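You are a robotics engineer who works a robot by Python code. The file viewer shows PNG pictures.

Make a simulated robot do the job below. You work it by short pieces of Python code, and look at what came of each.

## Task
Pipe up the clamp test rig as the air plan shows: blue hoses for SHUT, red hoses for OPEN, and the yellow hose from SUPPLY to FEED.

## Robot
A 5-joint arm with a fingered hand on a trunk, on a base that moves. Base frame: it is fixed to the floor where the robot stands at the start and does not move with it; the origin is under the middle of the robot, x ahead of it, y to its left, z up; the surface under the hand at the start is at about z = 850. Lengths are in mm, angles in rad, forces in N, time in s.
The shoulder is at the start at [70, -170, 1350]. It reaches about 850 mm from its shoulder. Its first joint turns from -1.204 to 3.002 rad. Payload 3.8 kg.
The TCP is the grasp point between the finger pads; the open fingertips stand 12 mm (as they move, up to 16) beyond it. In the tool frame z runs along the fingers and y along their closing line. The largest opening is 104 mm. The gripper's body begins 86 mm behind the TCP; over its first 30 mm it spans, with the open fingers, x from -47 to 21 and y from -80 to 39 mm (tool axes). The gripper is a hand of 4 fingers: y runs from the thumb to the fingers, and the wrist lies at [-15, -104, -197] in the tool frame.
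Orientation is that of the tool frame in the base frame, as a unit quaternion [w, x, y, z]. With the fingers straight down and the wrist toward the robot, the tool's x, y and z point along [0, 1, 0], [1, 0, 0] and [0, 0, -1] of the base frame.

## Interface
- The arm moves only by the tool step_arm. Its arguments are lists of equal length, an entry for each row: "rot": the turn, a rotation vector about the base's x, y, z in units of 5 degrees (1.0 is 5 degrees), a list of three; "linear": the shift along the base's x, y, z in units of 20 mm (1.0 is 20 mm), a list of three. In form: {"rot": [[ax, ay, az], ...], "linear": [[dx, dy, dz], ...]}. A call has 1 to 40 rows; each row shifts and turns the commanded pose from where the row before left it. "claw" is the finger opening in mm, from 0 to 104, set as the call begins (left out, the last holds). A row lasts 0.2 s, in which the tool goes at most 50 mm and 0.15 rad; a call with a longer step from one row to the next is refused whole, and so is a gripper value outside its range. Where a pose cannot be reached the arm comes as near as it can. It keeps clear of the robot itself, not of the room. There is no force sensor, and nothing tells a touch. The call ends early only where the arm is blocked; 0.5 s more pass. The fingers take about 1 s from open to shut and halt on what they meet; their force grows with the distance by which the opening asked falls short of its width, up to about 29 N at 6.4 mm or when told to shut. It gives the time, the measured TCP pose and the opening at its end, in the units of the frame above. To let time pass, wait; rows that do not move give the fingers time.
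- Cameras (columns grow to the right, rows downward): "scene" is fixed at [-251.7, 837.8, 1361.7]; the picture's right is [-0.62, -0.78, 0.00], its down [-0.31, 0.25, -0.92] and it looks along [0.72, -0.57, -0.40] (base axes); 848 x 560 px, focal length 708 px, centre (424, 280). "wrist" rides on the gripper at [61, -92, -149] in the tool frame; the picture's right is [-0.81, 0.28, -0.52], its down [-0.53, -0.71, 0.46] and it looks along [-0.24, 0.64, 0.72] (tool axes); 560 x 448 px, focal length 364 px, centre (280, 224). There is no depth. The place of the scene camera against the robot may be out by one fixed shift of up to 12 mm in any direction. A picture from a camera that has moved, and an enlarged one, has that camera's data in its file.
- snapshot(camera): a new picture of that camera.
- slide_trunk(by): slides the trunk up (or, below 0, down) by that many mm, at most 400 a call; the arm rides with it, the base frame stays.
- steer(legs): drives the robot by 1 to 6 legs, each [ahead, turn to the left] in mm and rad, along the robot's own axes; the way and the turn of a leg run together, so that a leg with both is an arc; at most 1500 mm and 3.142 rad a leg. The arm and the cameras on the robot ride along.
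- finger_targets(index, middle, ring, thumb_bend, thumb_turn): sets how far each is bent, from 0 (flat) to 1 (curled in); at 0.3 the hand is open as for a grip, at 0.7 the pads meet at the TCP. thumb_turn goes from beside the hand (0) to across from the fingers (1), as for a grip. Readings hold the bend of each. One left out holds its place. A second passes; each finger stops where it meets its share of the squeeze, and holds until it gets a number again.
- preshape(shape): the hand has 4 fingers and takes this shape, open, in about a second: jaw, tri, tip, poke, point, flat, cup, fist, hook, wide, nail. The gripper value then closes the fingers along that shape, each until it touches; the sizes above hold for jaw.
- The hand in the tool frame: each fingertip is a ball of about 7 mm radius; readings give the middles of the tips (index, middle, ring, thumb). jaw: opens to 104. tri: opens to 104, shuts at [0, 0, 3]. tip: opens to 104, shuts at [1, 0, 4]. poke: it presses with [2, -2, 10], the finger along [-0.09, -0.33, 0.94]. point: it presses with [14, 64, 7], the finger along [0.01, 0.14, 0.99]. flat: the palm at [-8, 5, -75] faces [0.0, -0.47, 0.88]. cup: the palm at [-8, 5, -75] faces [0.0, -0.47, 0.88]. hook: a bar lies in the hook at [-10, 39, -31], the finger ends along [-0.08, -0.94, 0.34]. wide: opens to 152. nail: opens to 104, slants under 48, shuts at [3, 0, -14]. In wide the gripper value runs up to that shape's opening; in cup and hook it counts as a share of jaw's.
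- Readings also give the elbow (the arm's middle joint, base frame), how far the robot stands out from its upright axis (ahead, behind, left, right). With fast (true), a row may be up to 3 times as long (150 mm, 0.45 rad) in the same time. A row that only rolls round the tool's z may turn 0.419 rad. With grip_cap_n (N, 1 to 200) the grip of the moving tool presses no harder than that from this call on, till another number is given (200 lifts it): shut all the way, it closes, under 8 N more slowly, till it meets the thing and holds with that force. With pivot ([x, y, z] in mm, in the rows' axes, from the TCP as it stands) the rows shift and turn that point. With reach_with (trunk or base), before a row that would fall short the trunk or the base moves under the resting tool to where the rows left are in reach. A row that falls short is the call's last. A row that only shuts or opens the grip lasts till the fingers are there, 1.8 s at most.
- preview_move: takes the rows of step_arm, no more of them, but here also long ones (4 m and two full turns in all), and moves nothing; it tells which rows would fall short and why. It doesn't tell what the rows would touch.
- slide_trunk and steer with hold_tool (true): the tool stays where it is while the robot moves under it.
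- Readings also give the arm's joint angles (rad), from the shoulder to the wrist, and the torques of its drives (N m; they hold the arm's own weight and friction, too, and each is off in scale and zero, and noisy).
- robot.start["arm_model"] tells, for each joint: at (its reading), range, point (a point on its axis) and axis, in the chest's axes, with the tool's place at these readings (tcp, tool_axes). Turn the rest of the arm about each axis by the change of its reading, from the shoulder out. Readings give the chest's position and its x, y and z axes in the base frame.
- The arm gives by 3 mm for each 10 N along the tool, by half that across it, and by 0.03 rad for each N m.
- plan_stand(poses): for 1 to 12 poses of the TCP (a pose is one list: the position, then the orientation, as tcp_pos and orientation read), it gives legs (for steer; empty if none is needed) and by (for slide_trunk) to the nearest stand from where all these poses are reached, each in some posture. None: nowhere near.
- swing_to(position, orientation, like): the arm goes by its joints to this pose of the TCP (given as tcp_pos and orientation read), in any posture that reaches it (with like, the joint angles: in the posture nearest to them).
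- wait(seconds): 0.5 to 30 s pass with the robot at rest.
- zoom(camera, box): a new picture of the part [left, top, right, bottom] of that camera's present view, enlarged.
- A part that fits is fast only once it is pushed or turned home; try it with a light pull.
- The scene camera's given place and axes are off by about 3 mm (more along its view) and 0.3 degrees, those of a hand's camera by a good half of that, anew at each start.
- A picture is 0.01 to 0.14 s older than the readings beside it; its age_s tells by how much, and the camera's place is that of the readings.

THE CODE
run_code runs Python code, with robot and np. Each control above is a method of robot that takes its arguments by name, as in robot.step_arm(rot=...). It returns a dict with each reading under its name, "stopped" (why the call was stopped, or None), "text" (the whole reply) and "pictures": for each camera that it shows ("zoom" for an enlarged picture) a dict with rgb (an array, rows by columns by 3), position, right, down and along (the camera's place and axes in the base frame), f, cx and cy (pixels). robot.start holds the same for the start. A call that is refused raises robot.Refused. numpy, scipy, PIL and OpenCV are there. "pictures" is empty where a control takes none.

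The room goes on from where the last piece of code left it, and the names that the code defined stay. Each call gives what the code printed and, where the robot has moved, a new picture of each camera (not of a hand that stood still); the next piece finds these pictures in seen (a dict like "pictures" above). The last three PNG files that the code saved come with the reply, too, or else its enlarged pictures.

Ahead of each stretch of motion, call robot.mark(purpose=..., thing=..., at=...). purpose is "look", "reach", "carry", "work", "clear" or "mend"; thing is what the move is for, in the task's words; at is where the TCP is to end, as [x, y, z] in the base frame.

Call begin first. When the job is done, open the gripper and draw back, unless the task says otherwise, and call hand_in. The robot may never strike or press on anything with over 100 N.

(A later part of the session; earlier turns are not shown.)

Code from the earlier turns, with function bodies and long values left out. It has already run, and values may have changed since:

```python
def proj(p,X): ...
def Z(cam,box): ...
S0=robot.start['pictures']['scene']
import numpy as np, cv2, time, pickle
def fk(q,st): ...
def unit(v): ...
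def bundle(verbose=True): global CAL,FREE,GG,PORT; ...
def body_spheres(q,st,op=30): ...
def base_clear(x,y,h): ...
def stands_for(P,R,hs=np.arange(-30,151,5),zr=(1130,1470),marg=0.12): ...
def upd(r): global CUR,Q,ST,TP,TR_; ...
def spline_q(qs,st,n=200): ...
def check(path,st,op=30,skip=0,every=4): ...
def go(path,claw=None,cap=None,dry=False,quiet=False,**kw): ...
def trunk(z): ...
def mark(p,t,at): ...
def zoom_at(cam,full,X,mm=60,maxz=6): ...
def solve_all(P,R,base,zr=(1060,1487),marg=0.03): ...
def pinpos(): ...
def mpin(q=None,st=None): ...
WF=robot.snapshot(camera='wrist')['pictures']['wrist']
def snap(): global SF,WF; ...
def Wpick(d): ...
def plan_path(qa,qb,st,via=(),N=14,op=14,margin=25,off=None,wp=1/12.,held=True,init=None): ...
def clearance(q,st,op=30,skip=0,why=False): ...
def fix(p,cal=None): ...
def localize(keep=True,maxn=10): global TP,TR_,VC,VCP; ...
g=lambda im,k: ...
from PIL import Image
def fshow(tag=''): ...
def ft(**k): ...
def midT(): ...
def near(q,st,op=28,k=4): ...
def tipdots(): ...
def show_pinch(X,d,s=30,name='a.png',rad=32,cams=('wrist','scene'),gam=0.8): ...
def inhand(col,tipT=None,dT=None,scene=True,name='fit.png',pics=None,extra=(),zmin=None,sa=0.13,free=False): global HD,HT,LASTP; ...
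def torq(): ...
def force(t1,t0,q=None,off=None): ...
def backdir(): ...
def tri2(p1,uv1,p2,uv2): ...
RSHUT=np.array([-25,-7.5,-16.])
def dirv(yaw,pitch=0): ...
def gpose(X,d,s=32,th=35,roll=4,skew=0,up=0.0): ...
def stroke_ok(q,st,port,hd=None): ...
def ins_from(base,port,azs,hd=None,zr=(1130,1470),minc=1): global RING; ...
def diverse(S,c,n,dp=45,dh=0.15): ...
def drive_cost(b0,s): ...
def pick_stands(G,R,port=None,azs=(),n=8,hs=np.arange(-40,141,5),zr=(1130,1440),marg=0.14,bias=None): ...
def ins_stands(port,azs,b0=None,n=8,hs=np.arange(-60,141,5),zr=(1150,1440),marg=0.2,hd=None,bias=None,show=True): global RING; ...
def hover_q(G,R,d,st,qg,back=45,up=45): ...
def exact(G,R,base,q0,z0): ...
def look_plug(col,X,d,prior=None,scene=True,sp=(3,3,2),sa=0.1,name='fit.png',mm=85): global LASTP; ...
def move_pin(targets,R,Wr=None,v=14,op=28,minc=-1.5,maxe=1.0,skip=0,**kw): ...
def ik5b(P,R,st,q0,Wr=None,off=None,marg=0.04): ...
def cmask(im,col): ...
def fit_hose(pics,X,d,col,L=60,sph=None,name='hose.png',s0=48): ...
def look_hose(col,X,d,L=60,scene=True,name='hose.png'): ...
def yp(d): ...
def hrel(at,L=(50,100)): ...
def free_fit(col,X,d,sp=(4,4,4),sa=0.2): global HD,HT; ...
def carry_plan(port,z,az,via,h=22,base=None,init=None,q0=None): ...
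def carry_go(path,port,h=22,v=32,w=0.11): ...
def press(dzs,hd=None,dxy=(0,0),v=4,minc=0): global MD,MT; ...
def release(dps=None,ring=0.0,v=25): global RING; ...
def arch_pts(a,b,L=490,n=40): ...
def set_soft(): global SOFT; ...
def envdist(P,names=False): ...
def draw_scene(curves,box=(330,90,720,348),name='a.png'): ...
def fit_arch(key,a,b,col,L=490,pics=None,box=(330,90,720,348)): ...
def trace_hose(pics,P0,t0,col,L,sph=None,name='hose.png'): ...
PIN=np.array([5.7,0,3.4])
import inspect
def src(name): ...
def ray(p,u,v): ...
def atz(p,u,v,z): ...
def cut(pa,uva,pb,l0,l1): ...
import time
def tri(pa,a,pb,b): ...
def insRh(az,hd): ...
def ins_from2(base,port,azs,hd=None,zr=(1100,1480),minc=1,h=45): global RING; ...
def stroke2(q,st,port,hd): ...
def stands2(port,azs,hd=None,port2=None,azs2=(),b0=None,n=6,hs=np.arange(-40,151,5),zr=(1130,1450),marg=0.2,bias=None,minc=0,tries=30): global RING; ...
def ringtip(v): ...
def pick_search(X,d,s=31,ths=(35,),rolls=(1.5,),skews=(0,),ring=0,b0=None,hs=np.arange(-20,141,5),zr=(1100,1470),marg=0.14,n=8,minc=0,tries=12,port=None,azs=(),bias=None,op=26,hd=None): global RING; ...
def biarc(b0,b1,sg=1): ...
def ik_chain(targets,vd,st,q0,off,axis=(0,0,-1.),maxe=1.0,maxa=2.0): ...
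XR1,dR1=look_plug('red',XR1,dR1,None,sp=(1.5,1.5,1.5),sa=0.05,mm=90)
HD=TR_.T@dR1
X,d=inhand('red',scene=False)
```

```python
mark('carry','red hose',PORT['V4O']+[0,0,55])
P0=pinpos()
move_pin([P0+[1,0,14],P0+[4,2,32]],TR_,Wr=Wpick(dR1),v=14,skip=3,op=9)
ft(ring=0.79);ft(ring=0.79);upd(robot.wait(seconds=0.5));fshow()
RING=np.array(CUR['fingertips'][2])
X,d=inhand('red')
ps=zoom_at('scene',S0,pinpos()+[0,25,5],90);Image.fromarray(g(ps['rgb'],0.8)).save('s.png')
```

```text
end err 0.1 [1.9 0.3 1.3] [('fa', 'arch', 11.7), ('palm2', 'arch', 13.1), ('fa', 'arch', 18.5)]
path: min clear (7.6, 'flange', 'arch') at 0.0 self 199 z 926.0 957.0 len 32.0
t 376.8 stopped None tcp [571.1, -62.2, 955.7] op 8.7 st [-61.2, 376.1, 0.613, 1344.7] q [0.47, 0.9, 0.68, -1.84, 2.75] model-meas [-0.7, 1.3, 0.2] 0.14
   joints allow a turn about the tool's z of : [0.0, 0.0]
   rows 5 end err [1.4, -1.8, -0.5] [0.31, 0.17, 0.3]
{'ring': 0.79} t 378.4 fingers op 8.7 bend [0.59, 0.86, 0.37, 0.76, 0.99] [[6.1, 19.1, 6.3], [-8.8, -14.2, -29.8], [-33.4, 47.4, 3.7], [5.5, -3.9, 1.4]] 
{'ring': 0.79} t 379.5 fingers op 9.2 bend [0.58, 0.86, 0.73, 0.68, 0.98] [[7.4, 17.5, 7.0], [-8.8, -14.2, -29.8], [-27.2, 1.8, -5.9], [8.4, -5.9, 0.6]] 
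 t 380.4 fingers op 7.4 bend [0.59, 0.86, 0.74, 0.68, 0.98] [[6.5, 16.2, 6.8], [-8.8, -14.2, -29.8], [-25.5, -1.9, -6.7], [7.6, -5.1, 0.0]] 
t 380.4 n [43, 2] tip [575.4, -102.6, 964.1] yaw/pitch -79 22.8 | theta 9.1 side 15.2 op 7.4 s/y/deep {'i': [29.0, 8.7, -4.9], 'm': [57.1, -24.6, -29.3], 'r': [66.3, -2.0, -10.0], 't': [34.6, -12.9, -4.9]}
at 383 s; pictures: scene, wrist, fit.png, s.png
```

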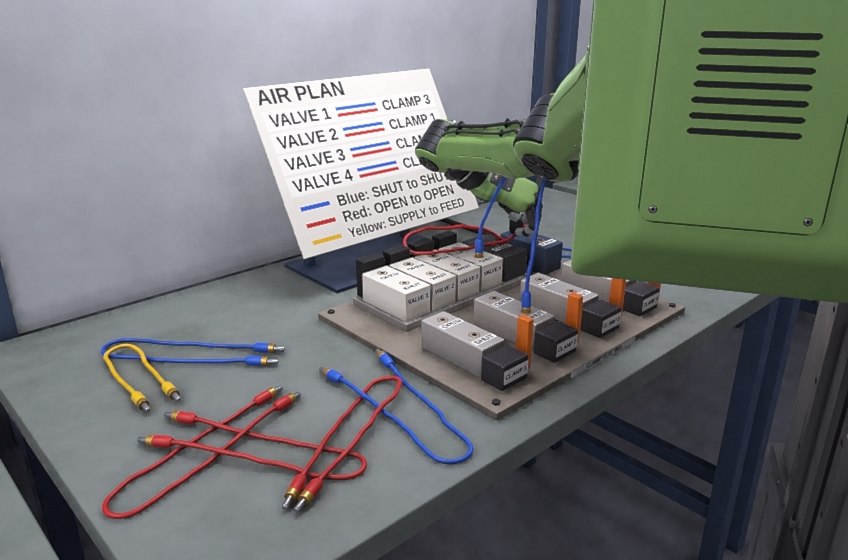

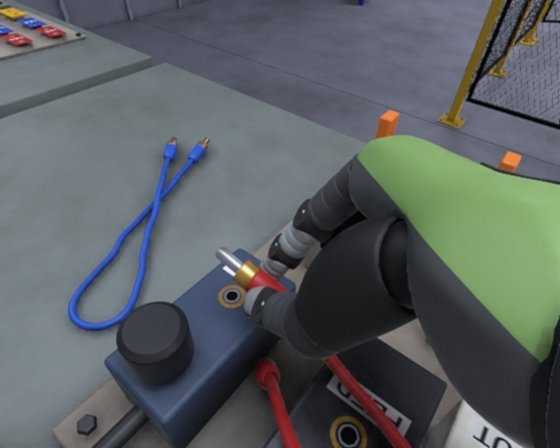

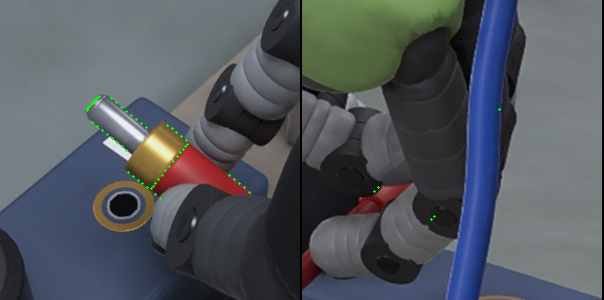

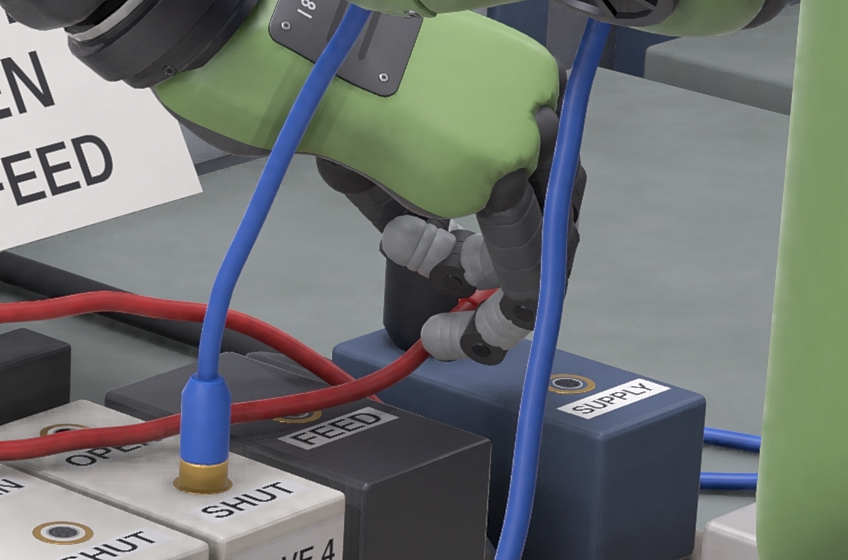

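```python
mark('mend','red hose',TP)
ft(ring=0.42);upd(robot.wait(seconds=0.5));fshow()
RING=np.array(CUR['fingertips'][2])
HD=unit([HD[0],0,HD[2]]);HT=midT()+HD*31
X,d=inhand('red')
ps=zoom_at('scene',S0,pinpos()+[0,25,5],90);Image.fromarray(g(ps['rgb'],0.8)).save('s.png')
P0=pinpos();keep=RING;RING=ringtip(0.45)
for yw in (-75,-65,-55,-45):
  for ro in (-20,-10,0,10):
    for th in (50,60):
        R=gpose(P0,dirv(yw,0),0,th,ro,0)[1]
        o=[(round(z),q.round(2).tolist(),clearance(q,np.r_[ST[:3],z],9,2,True)[:3]) for q,z in solve_all(P0+[0,0,8]-R@PIN,R,ST,(1100,1487),0.05)]
        if o: print(yw,ro,th,o)
RING=keep
```

```text
{'ring': 0.42} t 385.2 fingers op 7.9 bend [0.57, 0.86, 0.49, 0.73, 0.97] [[6.9, 18.7, 7.1], [-8.8, -14.2, -29.8], [-26.8, 34.2, 2.4], [8.0, -4.1, 1.4]] 
 t 386.1 fingers op 7.9 bend [0.57, 0.86, 0.46, 0.75, 0.98] [[6.9, 18.7, 7.1], [-8.8, -14.2, -29.8], [-28.1, 38.1, 0.6], [8.0, -4.1, 1.4]] 
t 386.1 n [43, 7] tip [575.5, -101.5, 967.9] yaw/pitch -80 25.1 | theta 6.5 side 16.6 op 7.9 s/y/deep {'i': [28.3, 12.8, -2.5], 'm': [56.7, -21.1, -29.6], 'r': [56.8, 39.9, -12.2], 't': [34.4, -10.0, -2.5]}
-75 -20 50 [(1424, [0.38, 0.8, 0.61, -1.52, -2.86], (-2.8, 'palm2', 'arch'))]
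-75 -20 60 [(1325, [0.26, 0.9, 0.98, -1.85, -2.78], (-7.7, 'palm2', 'arch'))]
-65 -20 50 [(1459, [0.25, 0.78, 0.68, -1.38, -2.9], (-17.0, 'flange', 'arch'))]
-65 -20 60 [(1372, [0.12, 0.87, 1.03, -1.69, -2.78], (-16.6, 'flange', 'arch'))]
-55 -20 50 [(1483, [0.13, 0.77, 0.76, -1.26, -2.95], (-35.9, 'flange', 'arch'))]
-55 -20 60 [(1401, [-0.02, 0.87, 1.11, -1.54, -2.79], (-26.8, 'flange', 'arch'))]
-45 -20 60 [(1417, [-0.15, 0.88, 1.18, -1.4, -2.8], (-16.5, 'flange', 'arch'))]
-45 -10 60 [(1366, [-0.16, 0.95, 1.29, -1.61, -2.94], (-17.3, 'flange', 'arch'))]
-45 10 50 [(1295, [-0.05, 1.03, 1.33, -1.91, 2.9], (-35.4, 'fa', 'arch'))]
at 386 s; pictures: scene, wrist, fit.png, s.png
```

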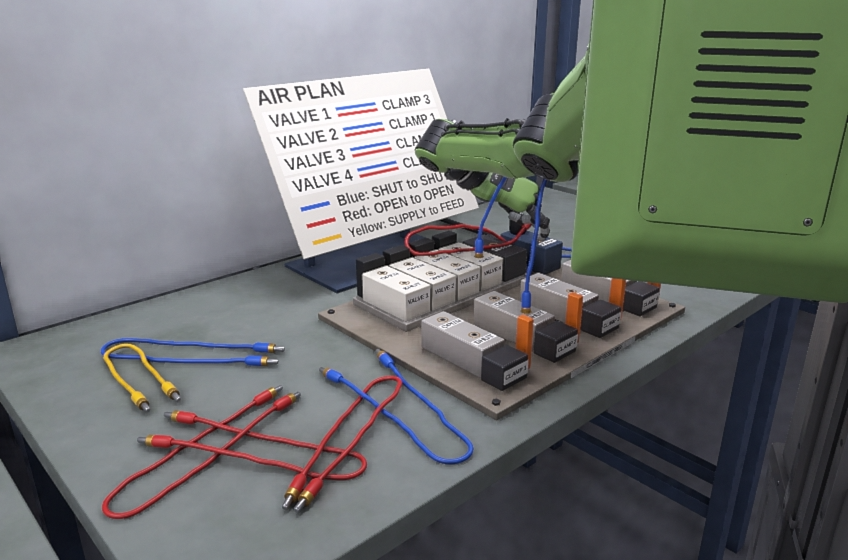

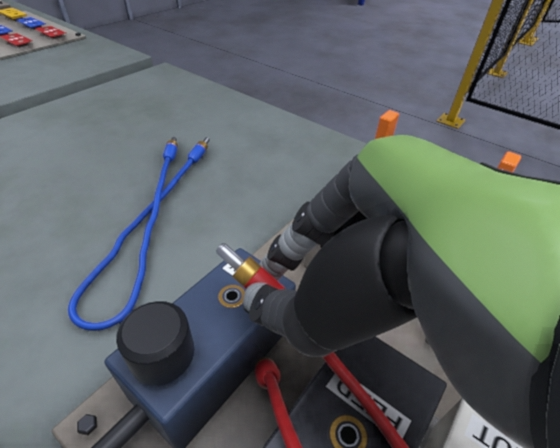

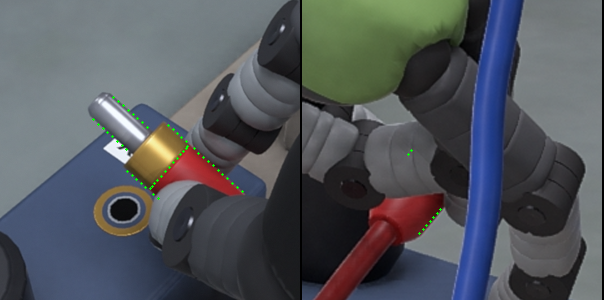

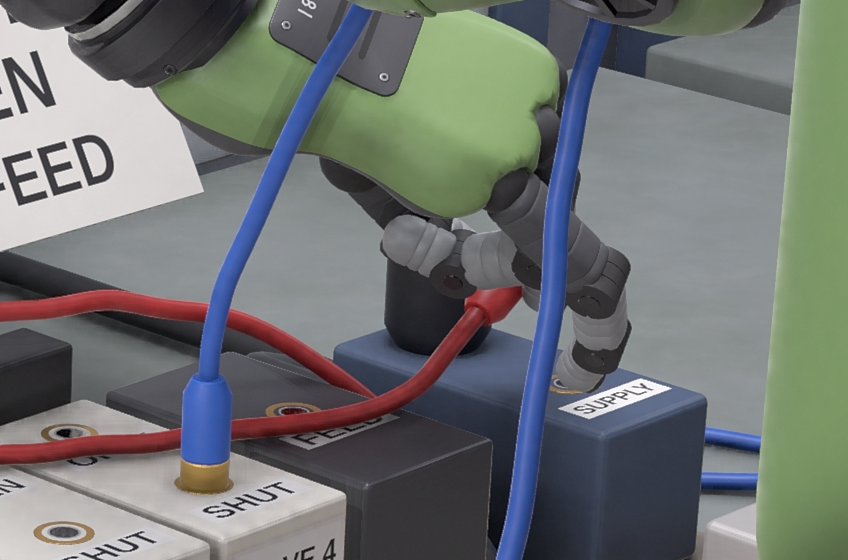

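```python
keep=RING;RING=ringtip(0.45);out=[];t0=time.time()
for x in (590,620,650):
  for y in (-70,-20,30,80,130):
    for yw in (-90,-75,-60,-45,-30):
      for ro in (-15,0,15,30):
        for th in (55,65):
            P=np.array([x,y,975.]);R=gpose(P,dirv(yw,0),0,th,ro,0)[1]
            for q,z in solve_all(P-R@PIN,R,ST,(1100,1487),0.04):
                if q[4]>0:
                    c=clearance(q,np.r_[ST[:3],z],9,2,True)
                    if c[0]>-5: out.append((np.linalg.norm(P-pinpos())/100+abs(yw+66)/30+abs(ro)/30+(65-th)/20,x,y,yw,ro,th,round(z),q.round(2).tolist(),c[:3]))
RING=keep;out.sort(key=lambda a:a[0]);print(len(out),time.time()-t0)
for o in out[:14]: print(round(o[0],1),o[1:])
```

```text
0 2.437465190887451
at 386 s; pictures: none, as the robot has not moved
```

```python
def fam(P,R,h,marg=0.06):
    S=stands_for(np.array(P)-R@PIN,R,[h],(1000,1487),marg);return S
_bc=base_clear
P=np.array([1500,0,900.])
import types
def base_clear(x,y,h): return np.full(np.broadcast(x,y,h).shape,99.)
for rel in range(-120,121,15):
    row=[]
    for th in (35,50,65):
        R=gpose(P,dirv(rel,0),0,th,0,0)[1];S=fam(P,R,0);S=S[S[:,8]>0] if len(S) else S
        if len(S):
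            r=np.hypot(*(P[:2]-S[:,:2]).T);be=np.degrees(np.arctan2(P[1]-S[:,1],P[0]-S[:,0]))
            row.append(f'n{len(S):4d} q7>{S[:,8].min():.1f} r{r.min():.0f}-{r.max():.0f} b{be.min():.0f}..{be.max():.0f}')
        else: row.append('-')
    print(rel,' | '.join(row))
base_clear=_bc
```

```text
-120 n   3 q7>2.8 r797-801 b-79..-77 | n  10 q7>2.7 r828-871 b-88..-81 | -
-105 n  34 q7>2.3 r776-884 b-87..-69 | n  36 q7>2.6 r827-912 b-86..-75 | n   4 q7>2.9 r919-929 b-87..-84
-90 n 125 q7>2.1 r726-917 b-85..-64 | n 128 q7>0.7 r803-952 b-127..-69 | n  31 q7>0.8 r901-971 b-119..-76
-75 n 344 q7>0.4 r665-944 b-125..-61 | n 229 q7>0.6 r764-978 b-116..-64 | n  43 q7>2.6 r910-996 b-82..-71
-60 n 534 q7>0.3 r603-961 b-116..-58 | n 338 q7>0.5 r725-995 b-106..-60 | n  95 q7>2.5 r877-1011 b-80..-65
-45 n 789 q7>0.2 r565-972 b-107..-54 | n 481 q7>0.4 r673-1002 b-97..-55 | n 172 q7>2.2 r828-1017 b-77..-58
-30 n 980 q7>0.1 r520-975 b-99..-50 | n 645 q7>1.5 r611-1003 b-81..-51 | n 275 q7>1.9 r765-1014 b-75..-52
-15 n1105 q7>0.0 r530-972 b-90..-46 | n 733 q7>1.4 r592-997 b-77..-47 | n 358 q7>1.7 r716-1003 b-73..-47
0 n1125 q7>1.0 r535-962 b-81..-41 | n 794 q7>1.3 r589-982 b-74..-41 | n 448 q7>1.6 r656-986 b-70..-41
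15 n1028 q7>0.9 r530-944 b-79..-33 | n 838 q7>1.2 r574-960 b-72..-31 | n 524 q7>1.5 r614-960 b-68..-29
30 n 851 q7>0.9 r500-918 b-79..-24 | n 686 q7>1.2 r540-930 b-72..-20 | n 752 q7>1.1 r8-930 b-179..180
45 n 698 q7>0.6 r106-885 b-83..177 | n 654 q7>1.0 r131-893 b-150..-8 | n 784 q7>1.0 r168-891 b-137..7
60 n 720 q7>0.5 r215-847 b-133..1 | n 826 q7>0.7 r252-852 b-121..11 | n 686 q7>1.1 r255-849 b-116..11
75 n 786 q7>0.4 r278-806 b-107..11 | n 582 q7>1.5 r276-738 b-103..-20 | n 667 q7>1.7 r270-715 b-100..-18
90 n 536 q7>1.5 r282-728 b-92..-18 | n 595 q7>1.6 r265-691 b-90..-17 | n 614 q7>1.8 r250-662 b-88..-16
105 n 541 q7>1.5 r273-691 b-81..-17 | n 549 q7>1.7 r247-651 b-80..-16 | n 533 q7>1.8 r226-617 b-79..-15
120 n 517 q7>1.5 r256-662 b-73..-18 | n 491 q7>1.7 r225-617 b-71..-17 | n 459 q7>1.8 r200-577 b-70..-16
at 386 s; pictures: none, as the robot has not moved
```

```python
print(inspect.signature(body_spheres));keep=RING
RP=[(-33.2,47.7,4.3),(-28.1,38.1,0.6),(-29,24,2),(-28,10,-1),(-25.5,-2,-6.7),(-25.6,-8.2,-14.5)]
for x,y in ((556,-84),(562,-82),(562,-86),(567,-82),(567,-86),(572,-84)):
  for yw in (-66,-72):
    G,R=gpose(np.array([x,y,925.]),dirv(yw,0),0,37,2,0)
    for q,z in solve_all(G-R@np.array([6.5,5,3.6]),R,ST,(1100,1487),0.06):
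        st=np.r_[ST[:3],z];o={}
        for rp in RP[1:]:
            RING=np.array(rp)
            for a,b_,c in near(q,st,9,12):
                if (a,b_) not in o or c<o[a,b_]: o[a,b_]=c
        print(x,y,yw,round(z),q.round(2).tolist(),sorted([(round(c,1),a,b_) for (a,b_),c in o.items()])[:7])
RING=keep
```

```text
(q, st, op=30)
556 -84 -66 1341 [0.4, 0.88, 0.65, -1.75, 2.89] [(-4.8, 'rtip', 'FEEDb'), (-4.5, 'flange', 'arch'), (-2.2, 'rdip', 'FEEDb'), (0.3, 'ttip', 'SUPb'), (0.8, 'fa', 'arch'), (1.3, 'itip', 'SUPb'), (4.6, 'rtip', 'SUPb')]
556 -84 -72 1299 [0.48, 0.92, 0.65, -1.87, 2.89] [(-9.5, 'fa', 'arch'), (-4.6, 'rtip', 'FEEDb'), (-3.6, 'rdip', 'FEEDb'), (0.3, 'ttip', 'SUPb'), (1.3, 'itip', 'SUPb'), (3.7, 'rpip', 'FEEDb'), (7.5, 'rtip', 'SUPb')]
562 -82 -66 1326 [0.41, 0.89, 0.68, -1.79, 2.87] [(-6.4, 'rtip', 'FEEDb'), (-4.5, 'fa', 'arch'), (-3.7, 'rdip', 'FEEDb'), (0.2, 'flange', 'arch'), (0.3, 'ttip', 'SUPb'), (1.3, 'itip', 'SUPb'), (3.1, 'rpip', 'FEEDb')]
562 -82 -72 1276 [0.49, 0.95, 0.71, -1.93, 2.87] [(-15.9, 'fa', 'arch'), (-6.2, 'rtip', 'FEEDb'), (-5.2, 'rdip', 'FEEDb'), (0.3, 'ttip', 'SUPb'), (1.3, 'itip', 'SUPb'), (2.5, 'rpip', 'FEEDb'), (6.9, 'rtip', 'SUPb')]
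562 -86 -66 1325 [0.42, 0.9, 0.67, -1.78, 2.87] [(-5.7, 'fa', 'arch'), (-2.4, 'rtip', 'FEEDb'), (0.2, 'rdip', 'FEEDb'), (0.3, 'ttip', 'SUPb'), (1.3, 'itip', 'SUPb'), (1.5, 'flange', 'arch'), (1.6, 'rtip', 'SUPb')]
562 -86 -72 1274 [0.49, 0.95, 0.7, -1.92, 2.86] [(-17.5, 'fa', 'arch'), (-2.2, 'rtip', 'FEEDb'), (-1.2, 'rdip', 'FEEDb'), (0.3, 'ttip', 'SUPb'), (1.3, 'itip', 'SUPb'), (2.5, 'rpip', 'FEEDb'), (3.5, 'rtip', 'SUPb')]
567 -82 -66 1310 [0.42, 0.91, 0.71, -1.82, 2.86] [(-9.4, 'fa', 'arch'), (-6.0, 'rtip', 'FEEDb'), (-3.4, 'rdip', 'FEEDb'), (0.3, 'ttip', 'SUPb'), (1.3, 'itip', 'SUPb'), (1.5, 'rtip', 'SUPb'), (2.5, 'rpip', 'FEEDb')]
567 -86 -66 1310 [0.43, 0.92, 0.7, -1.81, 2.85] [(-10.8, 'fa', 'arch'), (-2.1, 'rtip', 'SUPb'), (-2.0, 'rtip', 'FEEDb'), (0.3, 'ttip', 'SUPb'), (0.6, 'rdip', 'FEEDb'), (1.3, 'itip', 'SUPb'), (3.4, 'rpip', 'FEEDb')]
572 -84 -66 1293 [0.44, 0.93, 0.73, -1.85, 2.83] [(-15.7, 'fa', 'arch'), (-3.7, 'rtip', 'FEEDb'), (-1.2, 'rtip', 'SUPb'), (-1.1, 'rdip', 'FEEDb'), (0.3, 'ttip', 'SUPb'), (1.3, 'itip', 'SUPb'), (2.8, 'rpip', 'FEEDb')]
at 386 s; pictures: none, as the robot has not moved
```

```python
PC=np.array([7.2,7.0,4.0])
G,R=gpose(np.array([560.5,-85.5,925.6]),dirv(-66,0),0,37,2,0)
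Gp=G+R@(PIN-PC)
move_pin([(pinpos()+Gp)/2+[0,0,3],Gp],R,Wr=Wpick(dirv(-66,0)),v=10,skip=3,op=9,minc=-6)
ft(index=0.61,thumb_bend=0.635,thumb_turn=0.965);upd(robot.wait(seconds=0.5));fshow()
d0=dirv(-70,-2);XR1,dR1=look_plug('red',G+d0*31+[0,0,-1.5],d0,lambda X,d:[((X-d*20)[2]-923.4)/0.7*3],sp=(3,3,1),sa=0.12,mm=90)
ps=zoom_at('scene',S0,pinpos()+[0,25,5],90);Image.fromarray(g(ps['rgb'],0.8)).save('s.png')
```

```text
end err 0.0 [-1.9 -0.4 -1.1] [('flange', 'arch', 1.0), ('ttip', 'SUPb', 1.2), ('itip', 'SUPb', 2.0)]
path: min clear (1.0, 'flange', 'arch') at 1.0 self 198 z 925.0 956.0 len 38.0
t 387.6 stopped None tcp [563.2, -74.7, 927.8] op 4.8 st [-62.1, 376.3, 0.613, 1344.0] q [0.43, 0.88, 0.62, -1.73, 2.86] model-meas [-0.5, 1.4, -0.9] 0.15
   joints allow a turn about the tool's z of : [0.0, 0.0]
   rows 5 end err [-0.2, 0.5, 3.3] [-0.08, -0.1, -0.11]
{'index': 0.61, 'thumb_bend': 0.635, 'thumb_turn': 0.965} t 389.0 fingers op 24.7 bend [0.6, 0.86, 0.42, 0.61, 0.98] [[6.4, 19.8, 3.9], [-8.8, -14.2, -29.8], [-27.4, 44.8, -0.2], [6.2, -19.4, 2.6]] 
 t 389.9 fingers op 22.4 bend [0.61, 0.86, 0.42, 0.62, 0.99] [[5.3, 18.7, 4.3], [-8.8, -14.2, -29.8], [-27.4, 44.8, -0.2], [4.6, -18.2, 3.0]] 
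fit n [57, 0] err 0.15 tip [572.5, -112.6, 921.8] yaw -72.8 pitch -4.4
  theta 39.8 side 7.6 {'i': [31.3, 15.1, -0.8], 'm': [68.1, -13.2, 16.4], 'r': [55.6, 44.6, -18.3], 't': [37.6, -21.3, -0.2]} op 22.4
at 390 s; pictures: scene, wrist, fit.png, s.png
```

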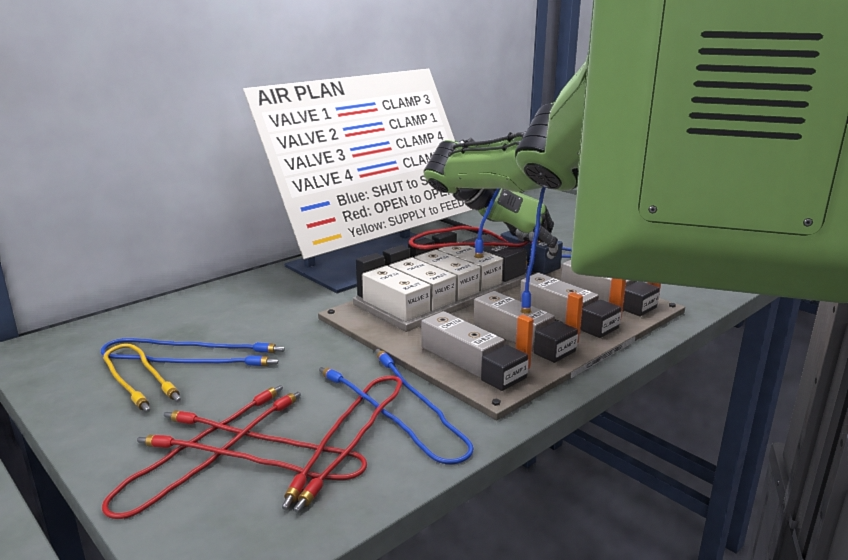

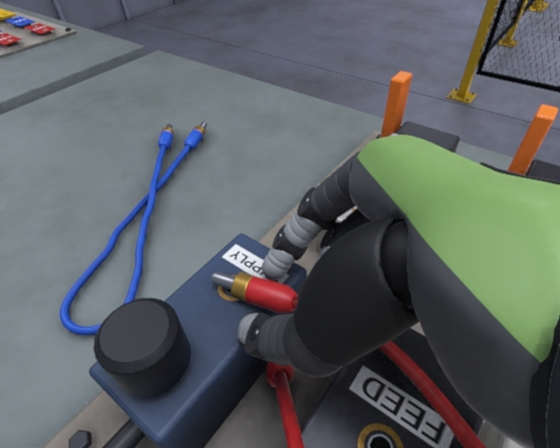

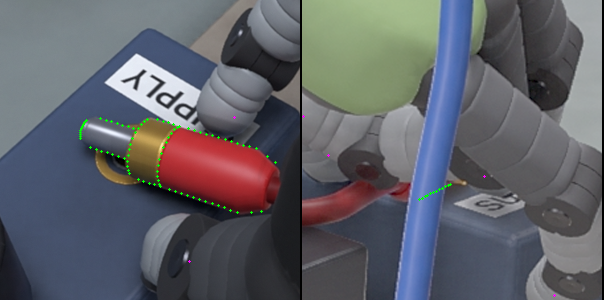

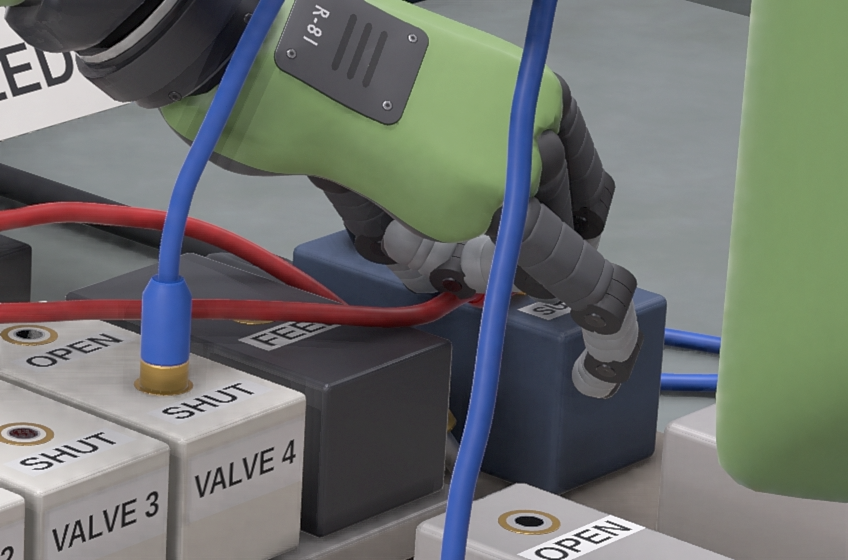

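```python
dh=unit(dR1*[1,1,0]);P0=pinpos()
move_pin([P0+dh*3.5+[-1,0,-0.3]],TR_,Wr=Wpick(dR1),v=6,skip=3,op=22,minc=-6)
ft(index=0.69,thumb_bend=0.68,thumb_turn=0.97)
P0=pinpos();move_pin([P0+[0,-0.5,8]],TR_,Wr=Wpick(dR1),v=8,skip=3,op=9,minc=-6);fshow()
HD=TR_.T@dR1;HT=midT()+HD*31
X,d=inhand('red',scene=False)
keep=RING;o={}
for rp in RP[1:]:
    RING=np.array(rp);print(rp,[a for a in near(Q,ST,9,12) if a[0][0]=='r'][:3])
RING=keep
```

```text
end err 0.0 [-0.2 -0.  -0.1] [('ttip', 'SUPb', 0.9), ('rtip', 'SUPb', 1.1), ('itip', 'SUPb', 2.1)]
path: min clear (1.1, 'rtip', 'SUPb') at 1.0 self 198 z 925.0 925.0 len 3.0
t 390.5 stopped None tcp [563.1, -75.5, 927.1] op 22.5 st [-61.9, 375.3, 0.613, 1343.5] q [0.44, 0.88, 0.61, -1.71, 2.85] model-meas [-0.6, -1.1, -2.5] 0.09
   joints allow a turn about the tool's z of : [0.0, 0.0]
   rows 1 end err [0.2, 1.0, 3.5] [-0.06, -0.05, 0.02]
{'index': 0.69, 'thumb_bend': 0.68, 'thumb_turn': 0.97} t 392.2 fingers op 8.9 bend [0.64, 0.86, 0.42, 0.62, 1.0] [[5.8, 11.5, 4.3], [-8.8, -14.2, -29.8], [-27.4, 44.8, -0.2], [2.1, -11.9, 0.2]] 
end err 0.0 [0.9 0.1 0.4] [('fa', 'arch', 1.3), ('rtip', 'SUPb', 2.3), ('flange', 'arch', 4.4)]
path: min clear (1.3, 'fa', 'arch') at 1.0 self 199 z 925.0 933.0 len 8.0
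t 393.5 stopped None tcp [563.3, -77.9, 932.0] op 6.6 st [-60.1, 375.5, 0.613, 1344.2] q [0.43, 0.89, 0.63, -1.74, 2.86] model-meas [1.0, 0.8, 0.5] 0.22
   joints allow a turn about the tool's z of : [0.0, 0.0]
   rows 2 end err [1.6, 0.8, -1.8] [0.22, 0.29, 0.06]
 t 393.5 fingers op 6.6 bend [0.69, 0.86, 0.42, 0.67, 0.98] [[6.2, 6.6, 4.7], [-8.8, -14.2, -29.8], [-27.4, 44.8, -0.2], [7.3, -14.4, 4.4]] 
t 393.5 n [37] tip [579.4, -111.9, 928.0] yaw/pitch -74 -1.7 | theta 38.0 side 8.3 op 6.6 s/y/deep {'i': [28.6, 11.5, -3.3], 'm': [64.3, -5.1, -20.5], 'r': [52.2, 54.2, 11.7], 't': [30.9, -9.4, -3.3]}
(-28.1, 38.1, 0.6) [('rtip', 'SUPb', 1.0), ('rdip', 'SUPb', 14.9)]
(-29, 24, 2) [('rtip', 'SUPb', 2.3), ('rdip', 'SUPb', 9.6), ('rpip', 'FEEDb', 18.3)]
(-28, 10, -1) [('rdip', 'FEEDb', 7.0), ('rtip', 'SUPb', 8.2), ('rpip', 'FEEDb', 14.3)]
(-25.5, -2, -6.7) [('rtip', 'FEEDb', 4.2), ('rdip', 'FEEDb', 4.6), ('rpip', 'FEEDb', 13.0)]
(-25.6, -8.2, -14.5) [('rtip', 'FEEDb', -1.0), ('rdip', 'FEEDb', 2.8), ('rpip', 'FEEDb', 12.8)]
at 394 s; pictures: scene, wrist, fit.png
```

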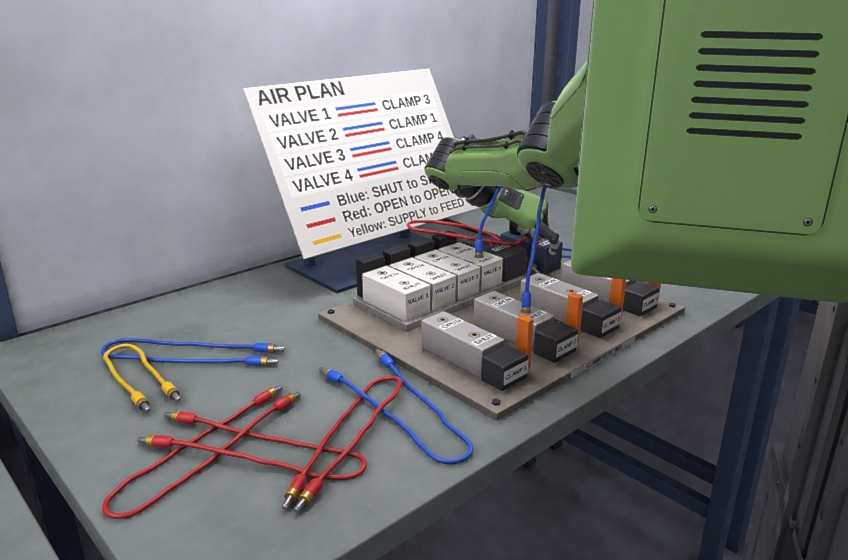

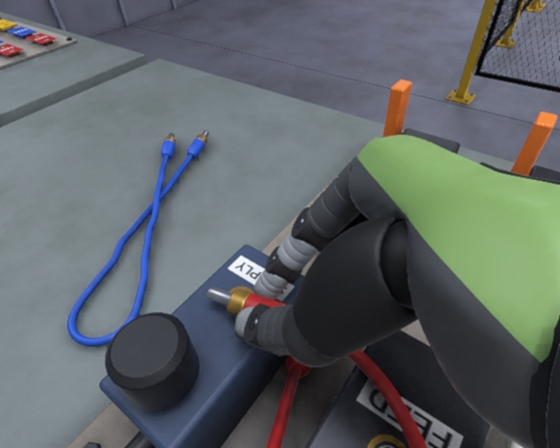

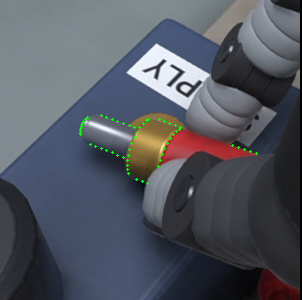

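```python
print(mpin().round(1))
Rm=fk(Q,ST)[1];Pm=mpin();t1=np.array([Pm[0]-1.2,Pm[1]+0.8,925.5]);t2=t1+[0,0,-2.8]
q1,e1,_=ik5b(t1,Rm,ST,Q,Wpick(dR1),PIN);q2,e2,er=ik5b(t2,Rm,ST,q1,Wpick(dR1),PIN);assert max(e1,e2)<0.3
go(spline_q([Q,q1],ST),v=8,quiet=True)
ft(index=0.625,thumb_bend=0.63,thumb_turn=0.965);TREF=torq()
go(spline_q([Q,q2],ST),v=4);print('F',force(torq(),TREF)[0]);fshow()
XR1,dR1=look_plug('red',XR1,dR1,lambda X,d:[((X-d*20)[2]-923.4)/0.7*3],sp=(3,3,1),sa=0.12,mm=90)
print(mpin().round(1),pinpos().round(1))
```

```text
[567.  -83.2 933.1]
{'index': 0.625, 'thumb_bend': 0.63, 'thumb_turn': 0.965} t 395.4 fingers op 22.8 bend [0.61, 0.86, 0.42, 0.63, 0.98] [[6.0, 16.0, 6.4], [-8.8, -14.2, -29.8], [-27.4, 44.8, -0.2], [6.1, -21.7, 3.8]] 
t 396.5 stopped None tcp [562.7, -75.8, 924.7] op 21.8 st [-61.9, 375.5, 0.613, 1344.4] q [0.44, 0.88, 0.6, -1.71, 2.86] model-meas [0.0, -0.4, 0.3] 0.13
   joints allow a turn about the tool's z of : [0.0, 0.0]
   rows 1 end err [0.0, -0.1, 3.0] [0.06, -0.32, -0.31]
F [-0.3 -1.3  5.5]
 t 396.5 fingers op 21.8 bend [0.62, 0.86, 0.42, 0.63, 0.97] [[6.0, 17.4, 4.6], [-8.8, -14.2, -29.8], [-27.4, 44.8, -0.2], [7.4, -20.2, 3.8]] 
fit n [57, 6] err 0.11 tip [566.1, -111.6, 921.3] yaw -94.0 pitch -5.3
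  theta 41.9 side 28.3 {'i': [20.7, 17.6, 0.3], 'm': [65.6, 5.9, 16.0], 'r': [32.5, 55.0, -18.4], 't': [38.1, -15.8, 1.8]} op 21.8
[565.5 -82.2 925.5] [565.5 -81.8 925.2]
at 396 s; pictures: scene, wrist, fit.png
```

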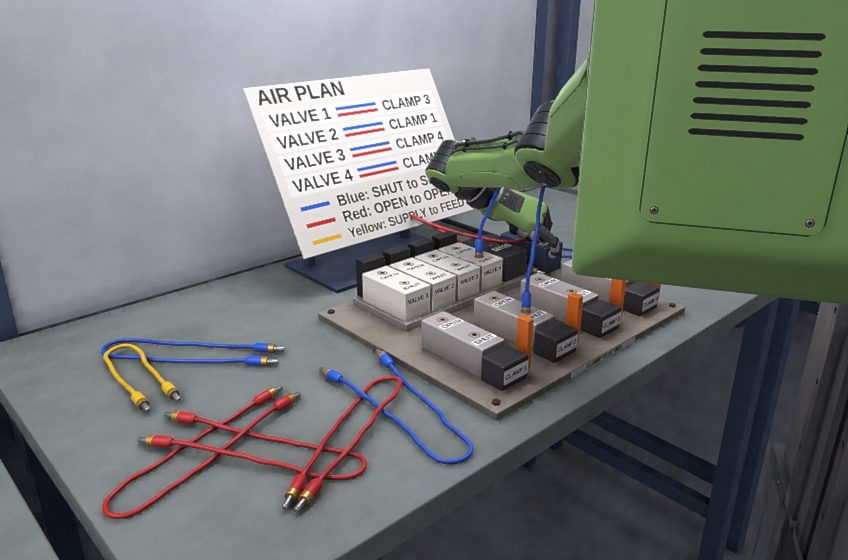

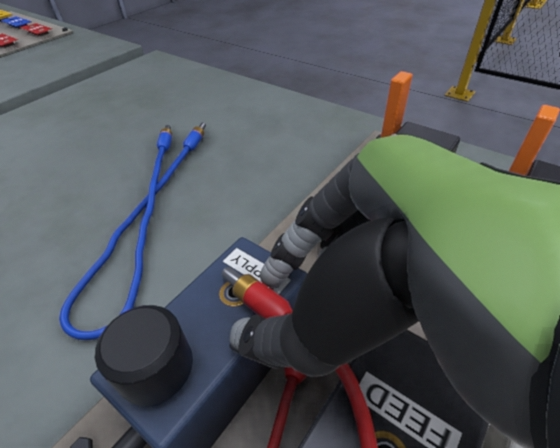

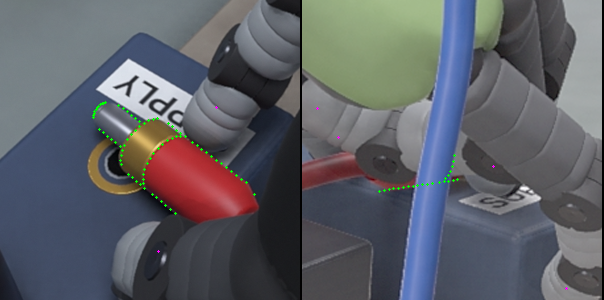

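```python
snap()
ps=Z('scene',[395,175,585,300]);Image.fromarray(g(ps['rgb'],0.8)).resize((1272,840),Image.LANCZOS).save('s.png')
pw=Z('wrist',[180,230,452,448]);Image.fromarray(g(pw['rgb'],0.7)).resize((1120,896),Image.LANCZOS).save('w.png')
print(near(Q,ST,22,8))
```

```text
[('ttip', 'SUPb', 1.3), ('itip', 'SUPb', 2.3), ('flange', 'arch', 2.5), ('rtip', 'SUPb', 2.9), ('fa', 'arch', 4.4), ('fa', 'arch', 9.2), ('idip', 'SUPb', 11.8), ('mdip', 'FEEDb', 12.0)]
at 396 s; pictures: s.png, w.png
```

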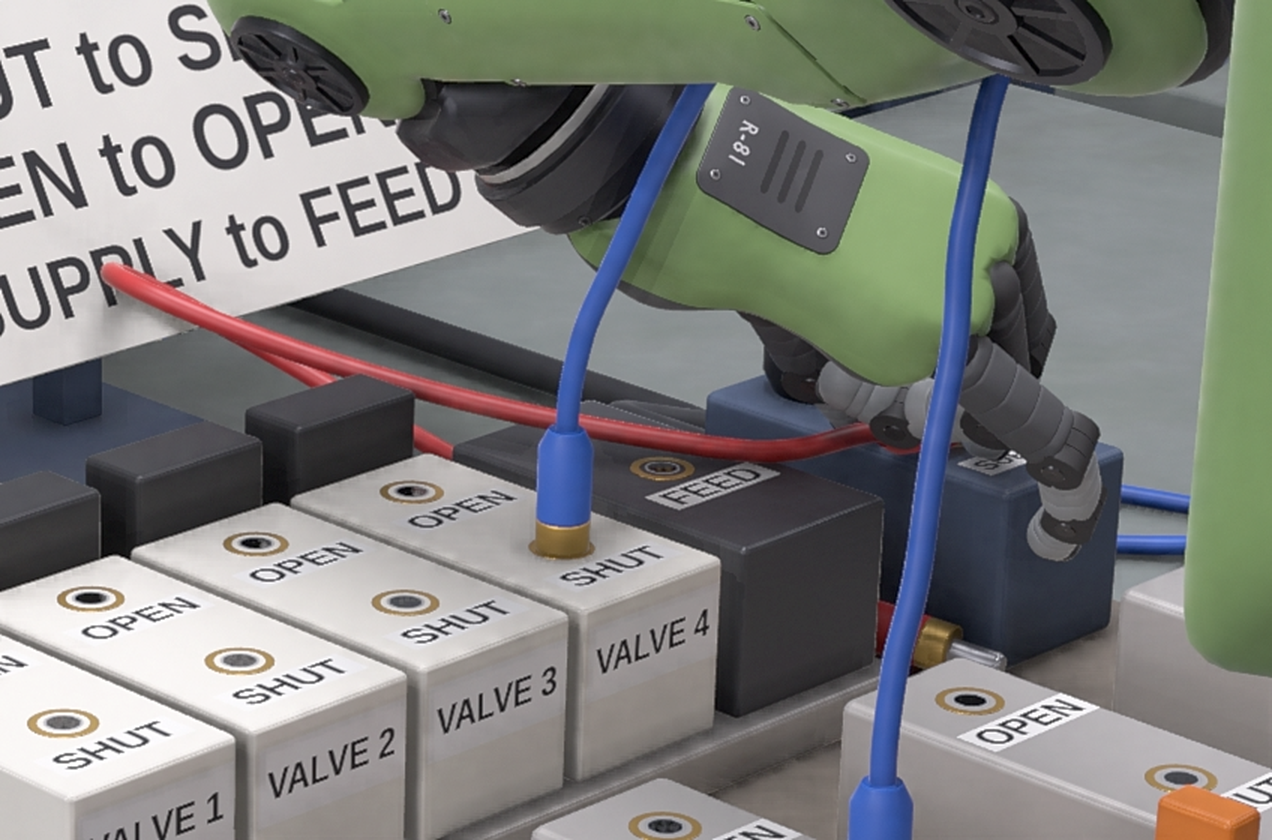

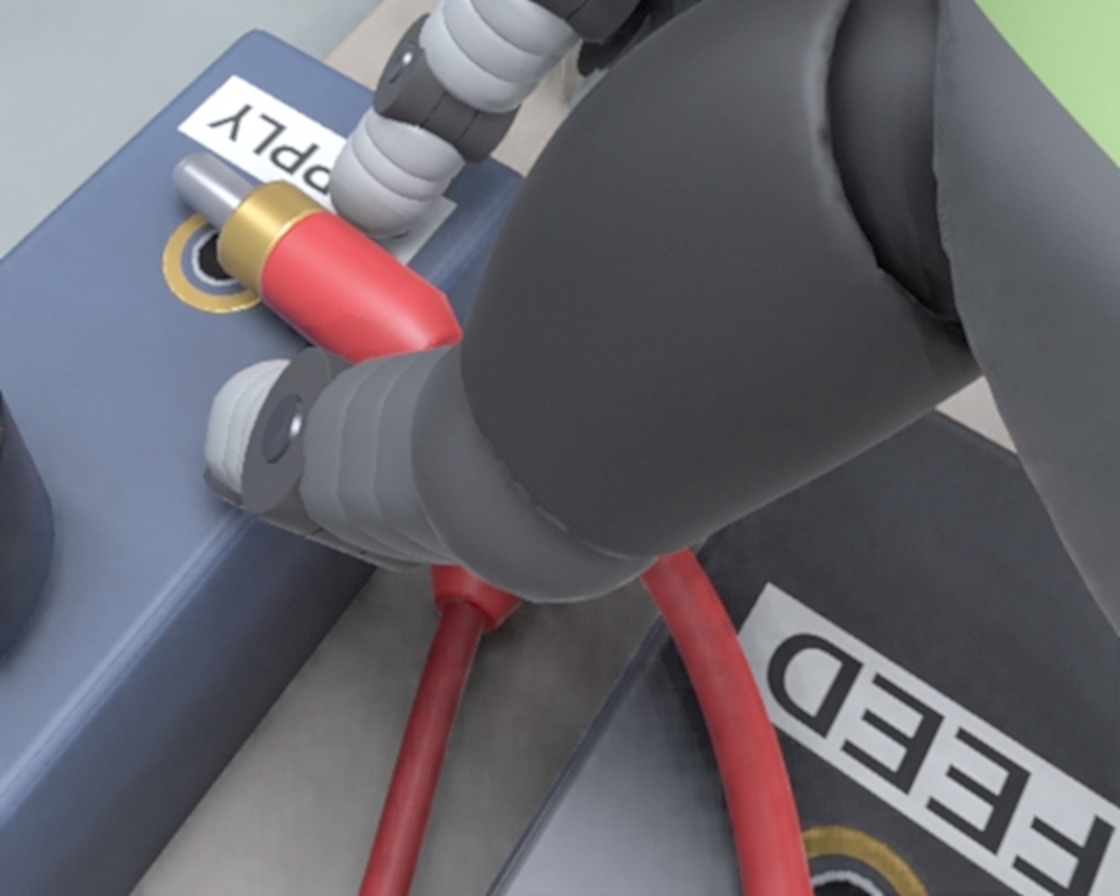

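```python
ks=ps['rgb'].shape[1]/1272
for z in (950,965,980,995): print(z,atz(ps,110*ks,272*ks,z).round(),atz(ps,400*ks,378*ks,z-25).round())
RING=ringtip(0.42)
for yw in (-10,0,10,20,30):
  for th in (10,25):
    P=np.array([640,120,1030.]);R=gpose(P,dirv(yw,0),0,th,0,0)[1]
    print(yw,th,[(round(z),q.round(2).tolist(),clearance(q,np.r_[ST[:3],z],22,0,True)[:3]) for q,z in solve_all(P-R@PIN,R,ST,(1100,1487),0.06)])
```

```text
950 [747.  57. 950.] [683.   5. 925.]
965 [710.  85. 965.] [650.  33. 940.]
980 [673. 114. 980.] [618.  62. 955.]
995 [637. 142. 995.] [585.  90. 970.]
-10 10 [(1462, [0.41, 0.72, 1.08, -1.74, 2.03], (49.4, 'rtip', 'arch'))]
-10 25 [(1433, [0.21, 0.78, 1.39, -1.73, 2.28], (46.5, 'rdip', 'arch'))]
0 10 []
0 25 [(1477, [0.11, 0.77, 1.35, -1.5, 2.23], (48.8, 'rdip', 'arch'))]
10 10 []
10 25 []
20 10 []
20 25 []
30 10 []
30 25 []
at 396 s; pictures: none, as the robot has not moved
```

```python
P=np.array([650,110,1025.]);R=gpose(P,dirv(-10,0),0,25,0,0)[1];q,z=solve_all(P-R@PIN,R,ST,(1100,1487),0.06)[0]
print(z,[clearance(Q,np.r_[ST[:3],a],22,3,True)[:3] for a in np.linspace(ST[3],z,5)])
mark('mend','red hose',[690,105,972])
trunk(z);ft(index=0.6,thumb_bend=0.6,ring=0.84);RING=RSHUT
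q=exact(P-R@PIN,R,ST,q)[0] if False else ik5b(P,R,ST,q,None,PIN)[0]
path=plan_path(Q,q,ST,via=[(625,0,1035)],op=26,held=False);c=check(path,ST,26);assert c[0]>8 and c[1]>20
go(path,v=32);fshow();snap()
ps=Z('scene',[385,165,555,277]);Image.fromarray(g(ps['rgb'],0.8)).resize((1272,840),Image.LANCZOS).save('s.png')
```

```text
1429.8285346753175 [(2.5, 'flange', 'arch'), (8.0, 'rtip', 'SUPb'), (15.4, 'fa', 'arch'), (22.1, 'fa', 'arch'), (29.6, 'palm2', 'arch')]
t 398.0 stopped None tcp [561.4, -76.5, 1005.2] op 20.2 st [-60.9, 375.3, 0.613, 1427.9] q [0.44, 0.88, 0.59, -1.7, 2.85] model-meas [1.0, 0.9, 0.0] 0.19
{'index': 0.6, 'thumb_bend': 0.6, 'ring': 0.84} t 399.3 fingers op 27.3 bend [0.6, 0.86, 0.77, 0.6, 0.99] [[5.4, 20.2, 4.3], [-8.8, -14.2, -29.8], [-25.2, -3.0, -14.8], [3.5, -22.7, 4.0]] 
path: min clear (27.9, 'palm1', 'arch') at 0.16 self 180 z 1006.0 1035.0 len 216.0
t 402.4 stopped None tcp [641.5, 110.0, 1027.5] op 27.3 st [-60.8, 375.5, 0.613, 1429.3] q [0.22, 0.79, 1.34, -1.69, 2.27] model-meas [1.3, 1.0, -0.2] 0.09
   joints allow a turn about the tool's z of : [0.0, 0.0]
   rows 13 end err [-2.2, -0.3, 2.0] [-0.19, -0.11, 0.34]
 t 402.4 fingers op 27.3 bend [0.6, 0.86, 0.84, 0.61, 0.99] [[5.4, 20.2, 4.3], [-8.8, -14.2, -29.8], [-23.8, -15.3, -28.8], [3.5, -22.7, 4.0]]
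at 402 s; pictures: scene, wrist, s.png
```

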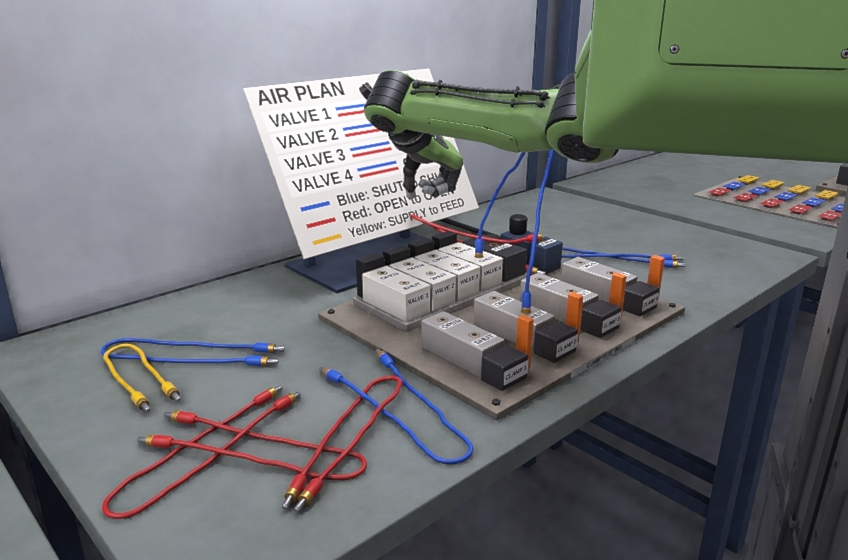

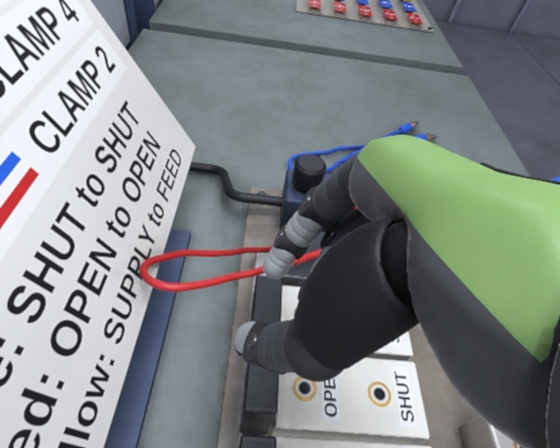

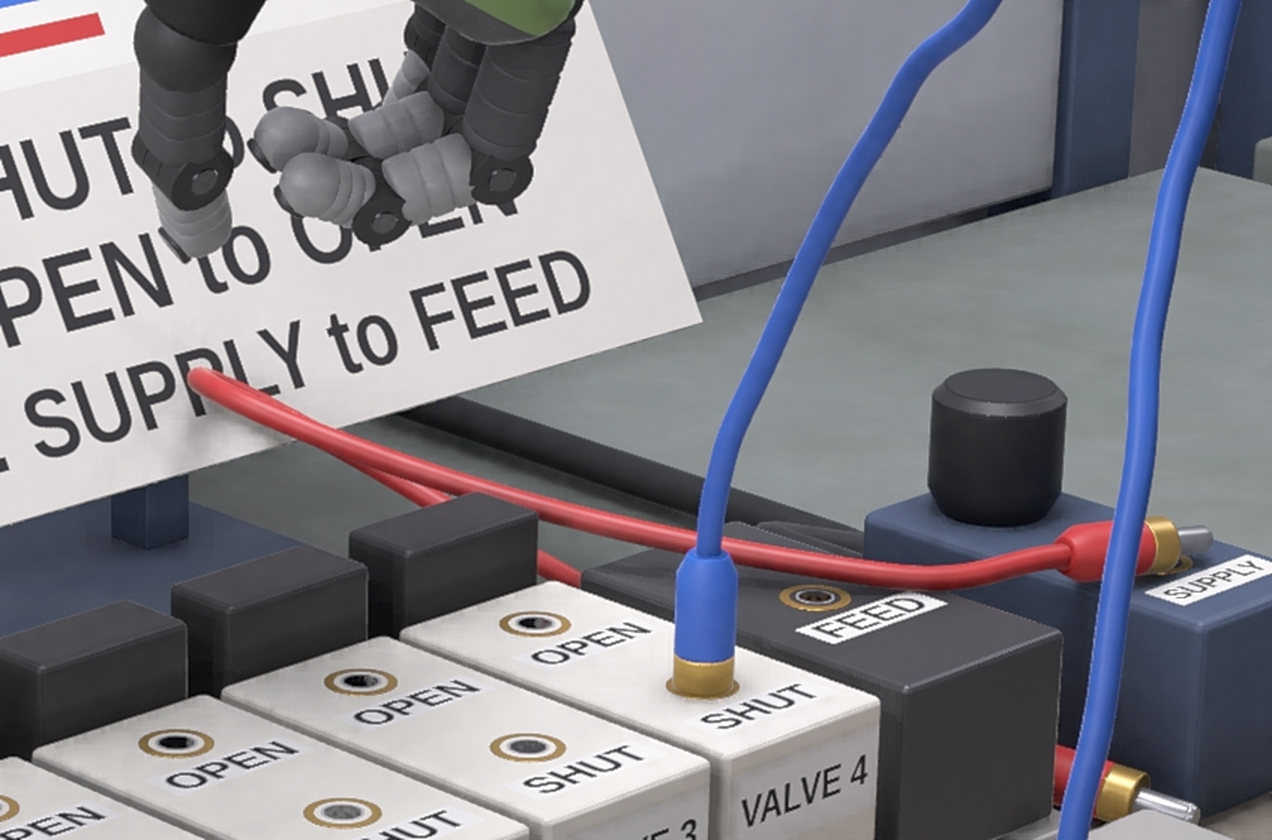

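```python
pw=Z('wrist',[125,195,325,355]);Image.fromarray(pw['rgb']).resize((1120,896),Image.LANCZOS).save('w.png')
ks=ps['rgb'].shape[1]/1272
for uv,l0,l1 in (((146,272),(200,378),(300,428)),((160,286),(200,378),(300,428)),((180,287),(200,378),(300,428)),((210,283),(250,403),(380,463)),((240,275),(380,463),(540,512)),((260,270),(440,485),(600,525)),((310,257),(560,515),(690,542)),((160,258),(200,378),(300,428)),((200,253),(340,450),(440,500)),((260,250),(440,500),(570,570))):
    X=cut(WF,uv,ps,(l0[0]*ks,l0[1]*ks),(l1[0]*ks,l1[1]*ks));print(uv,X.round(),(proj(fix(ps),X)/ks).round(),'env',envdist(X[None]).round())
```

```text
(146, 272) [737.  62. 953.] [206. 381.] env [4.]
(160, 286) [722.  75. 960.] [202. 379.] env [20.]
(180, 287) [709.  72. 957.] [245. 400.] env [30.]
(210, 283) [691.  60. 949.] [329. 440.] env [24.]
(240, 275) [671.  44. 941.] [433. 479.] env [3.]
(260, 270) [656.  34. 937.] [505. 501.] env [6.]
(310, 257) [615.   9. 933.] [696. 543.] env [8.]
(160, 258) [737.  39. 938.] [281. 418.] env [-1.]
(200, 253) [710.  17. 922.] [414. 487.] env [23.]
(260, 250) [660. -16. 897.] [644. 610.] env [19.]
at 402 s; pictures: w.png
```

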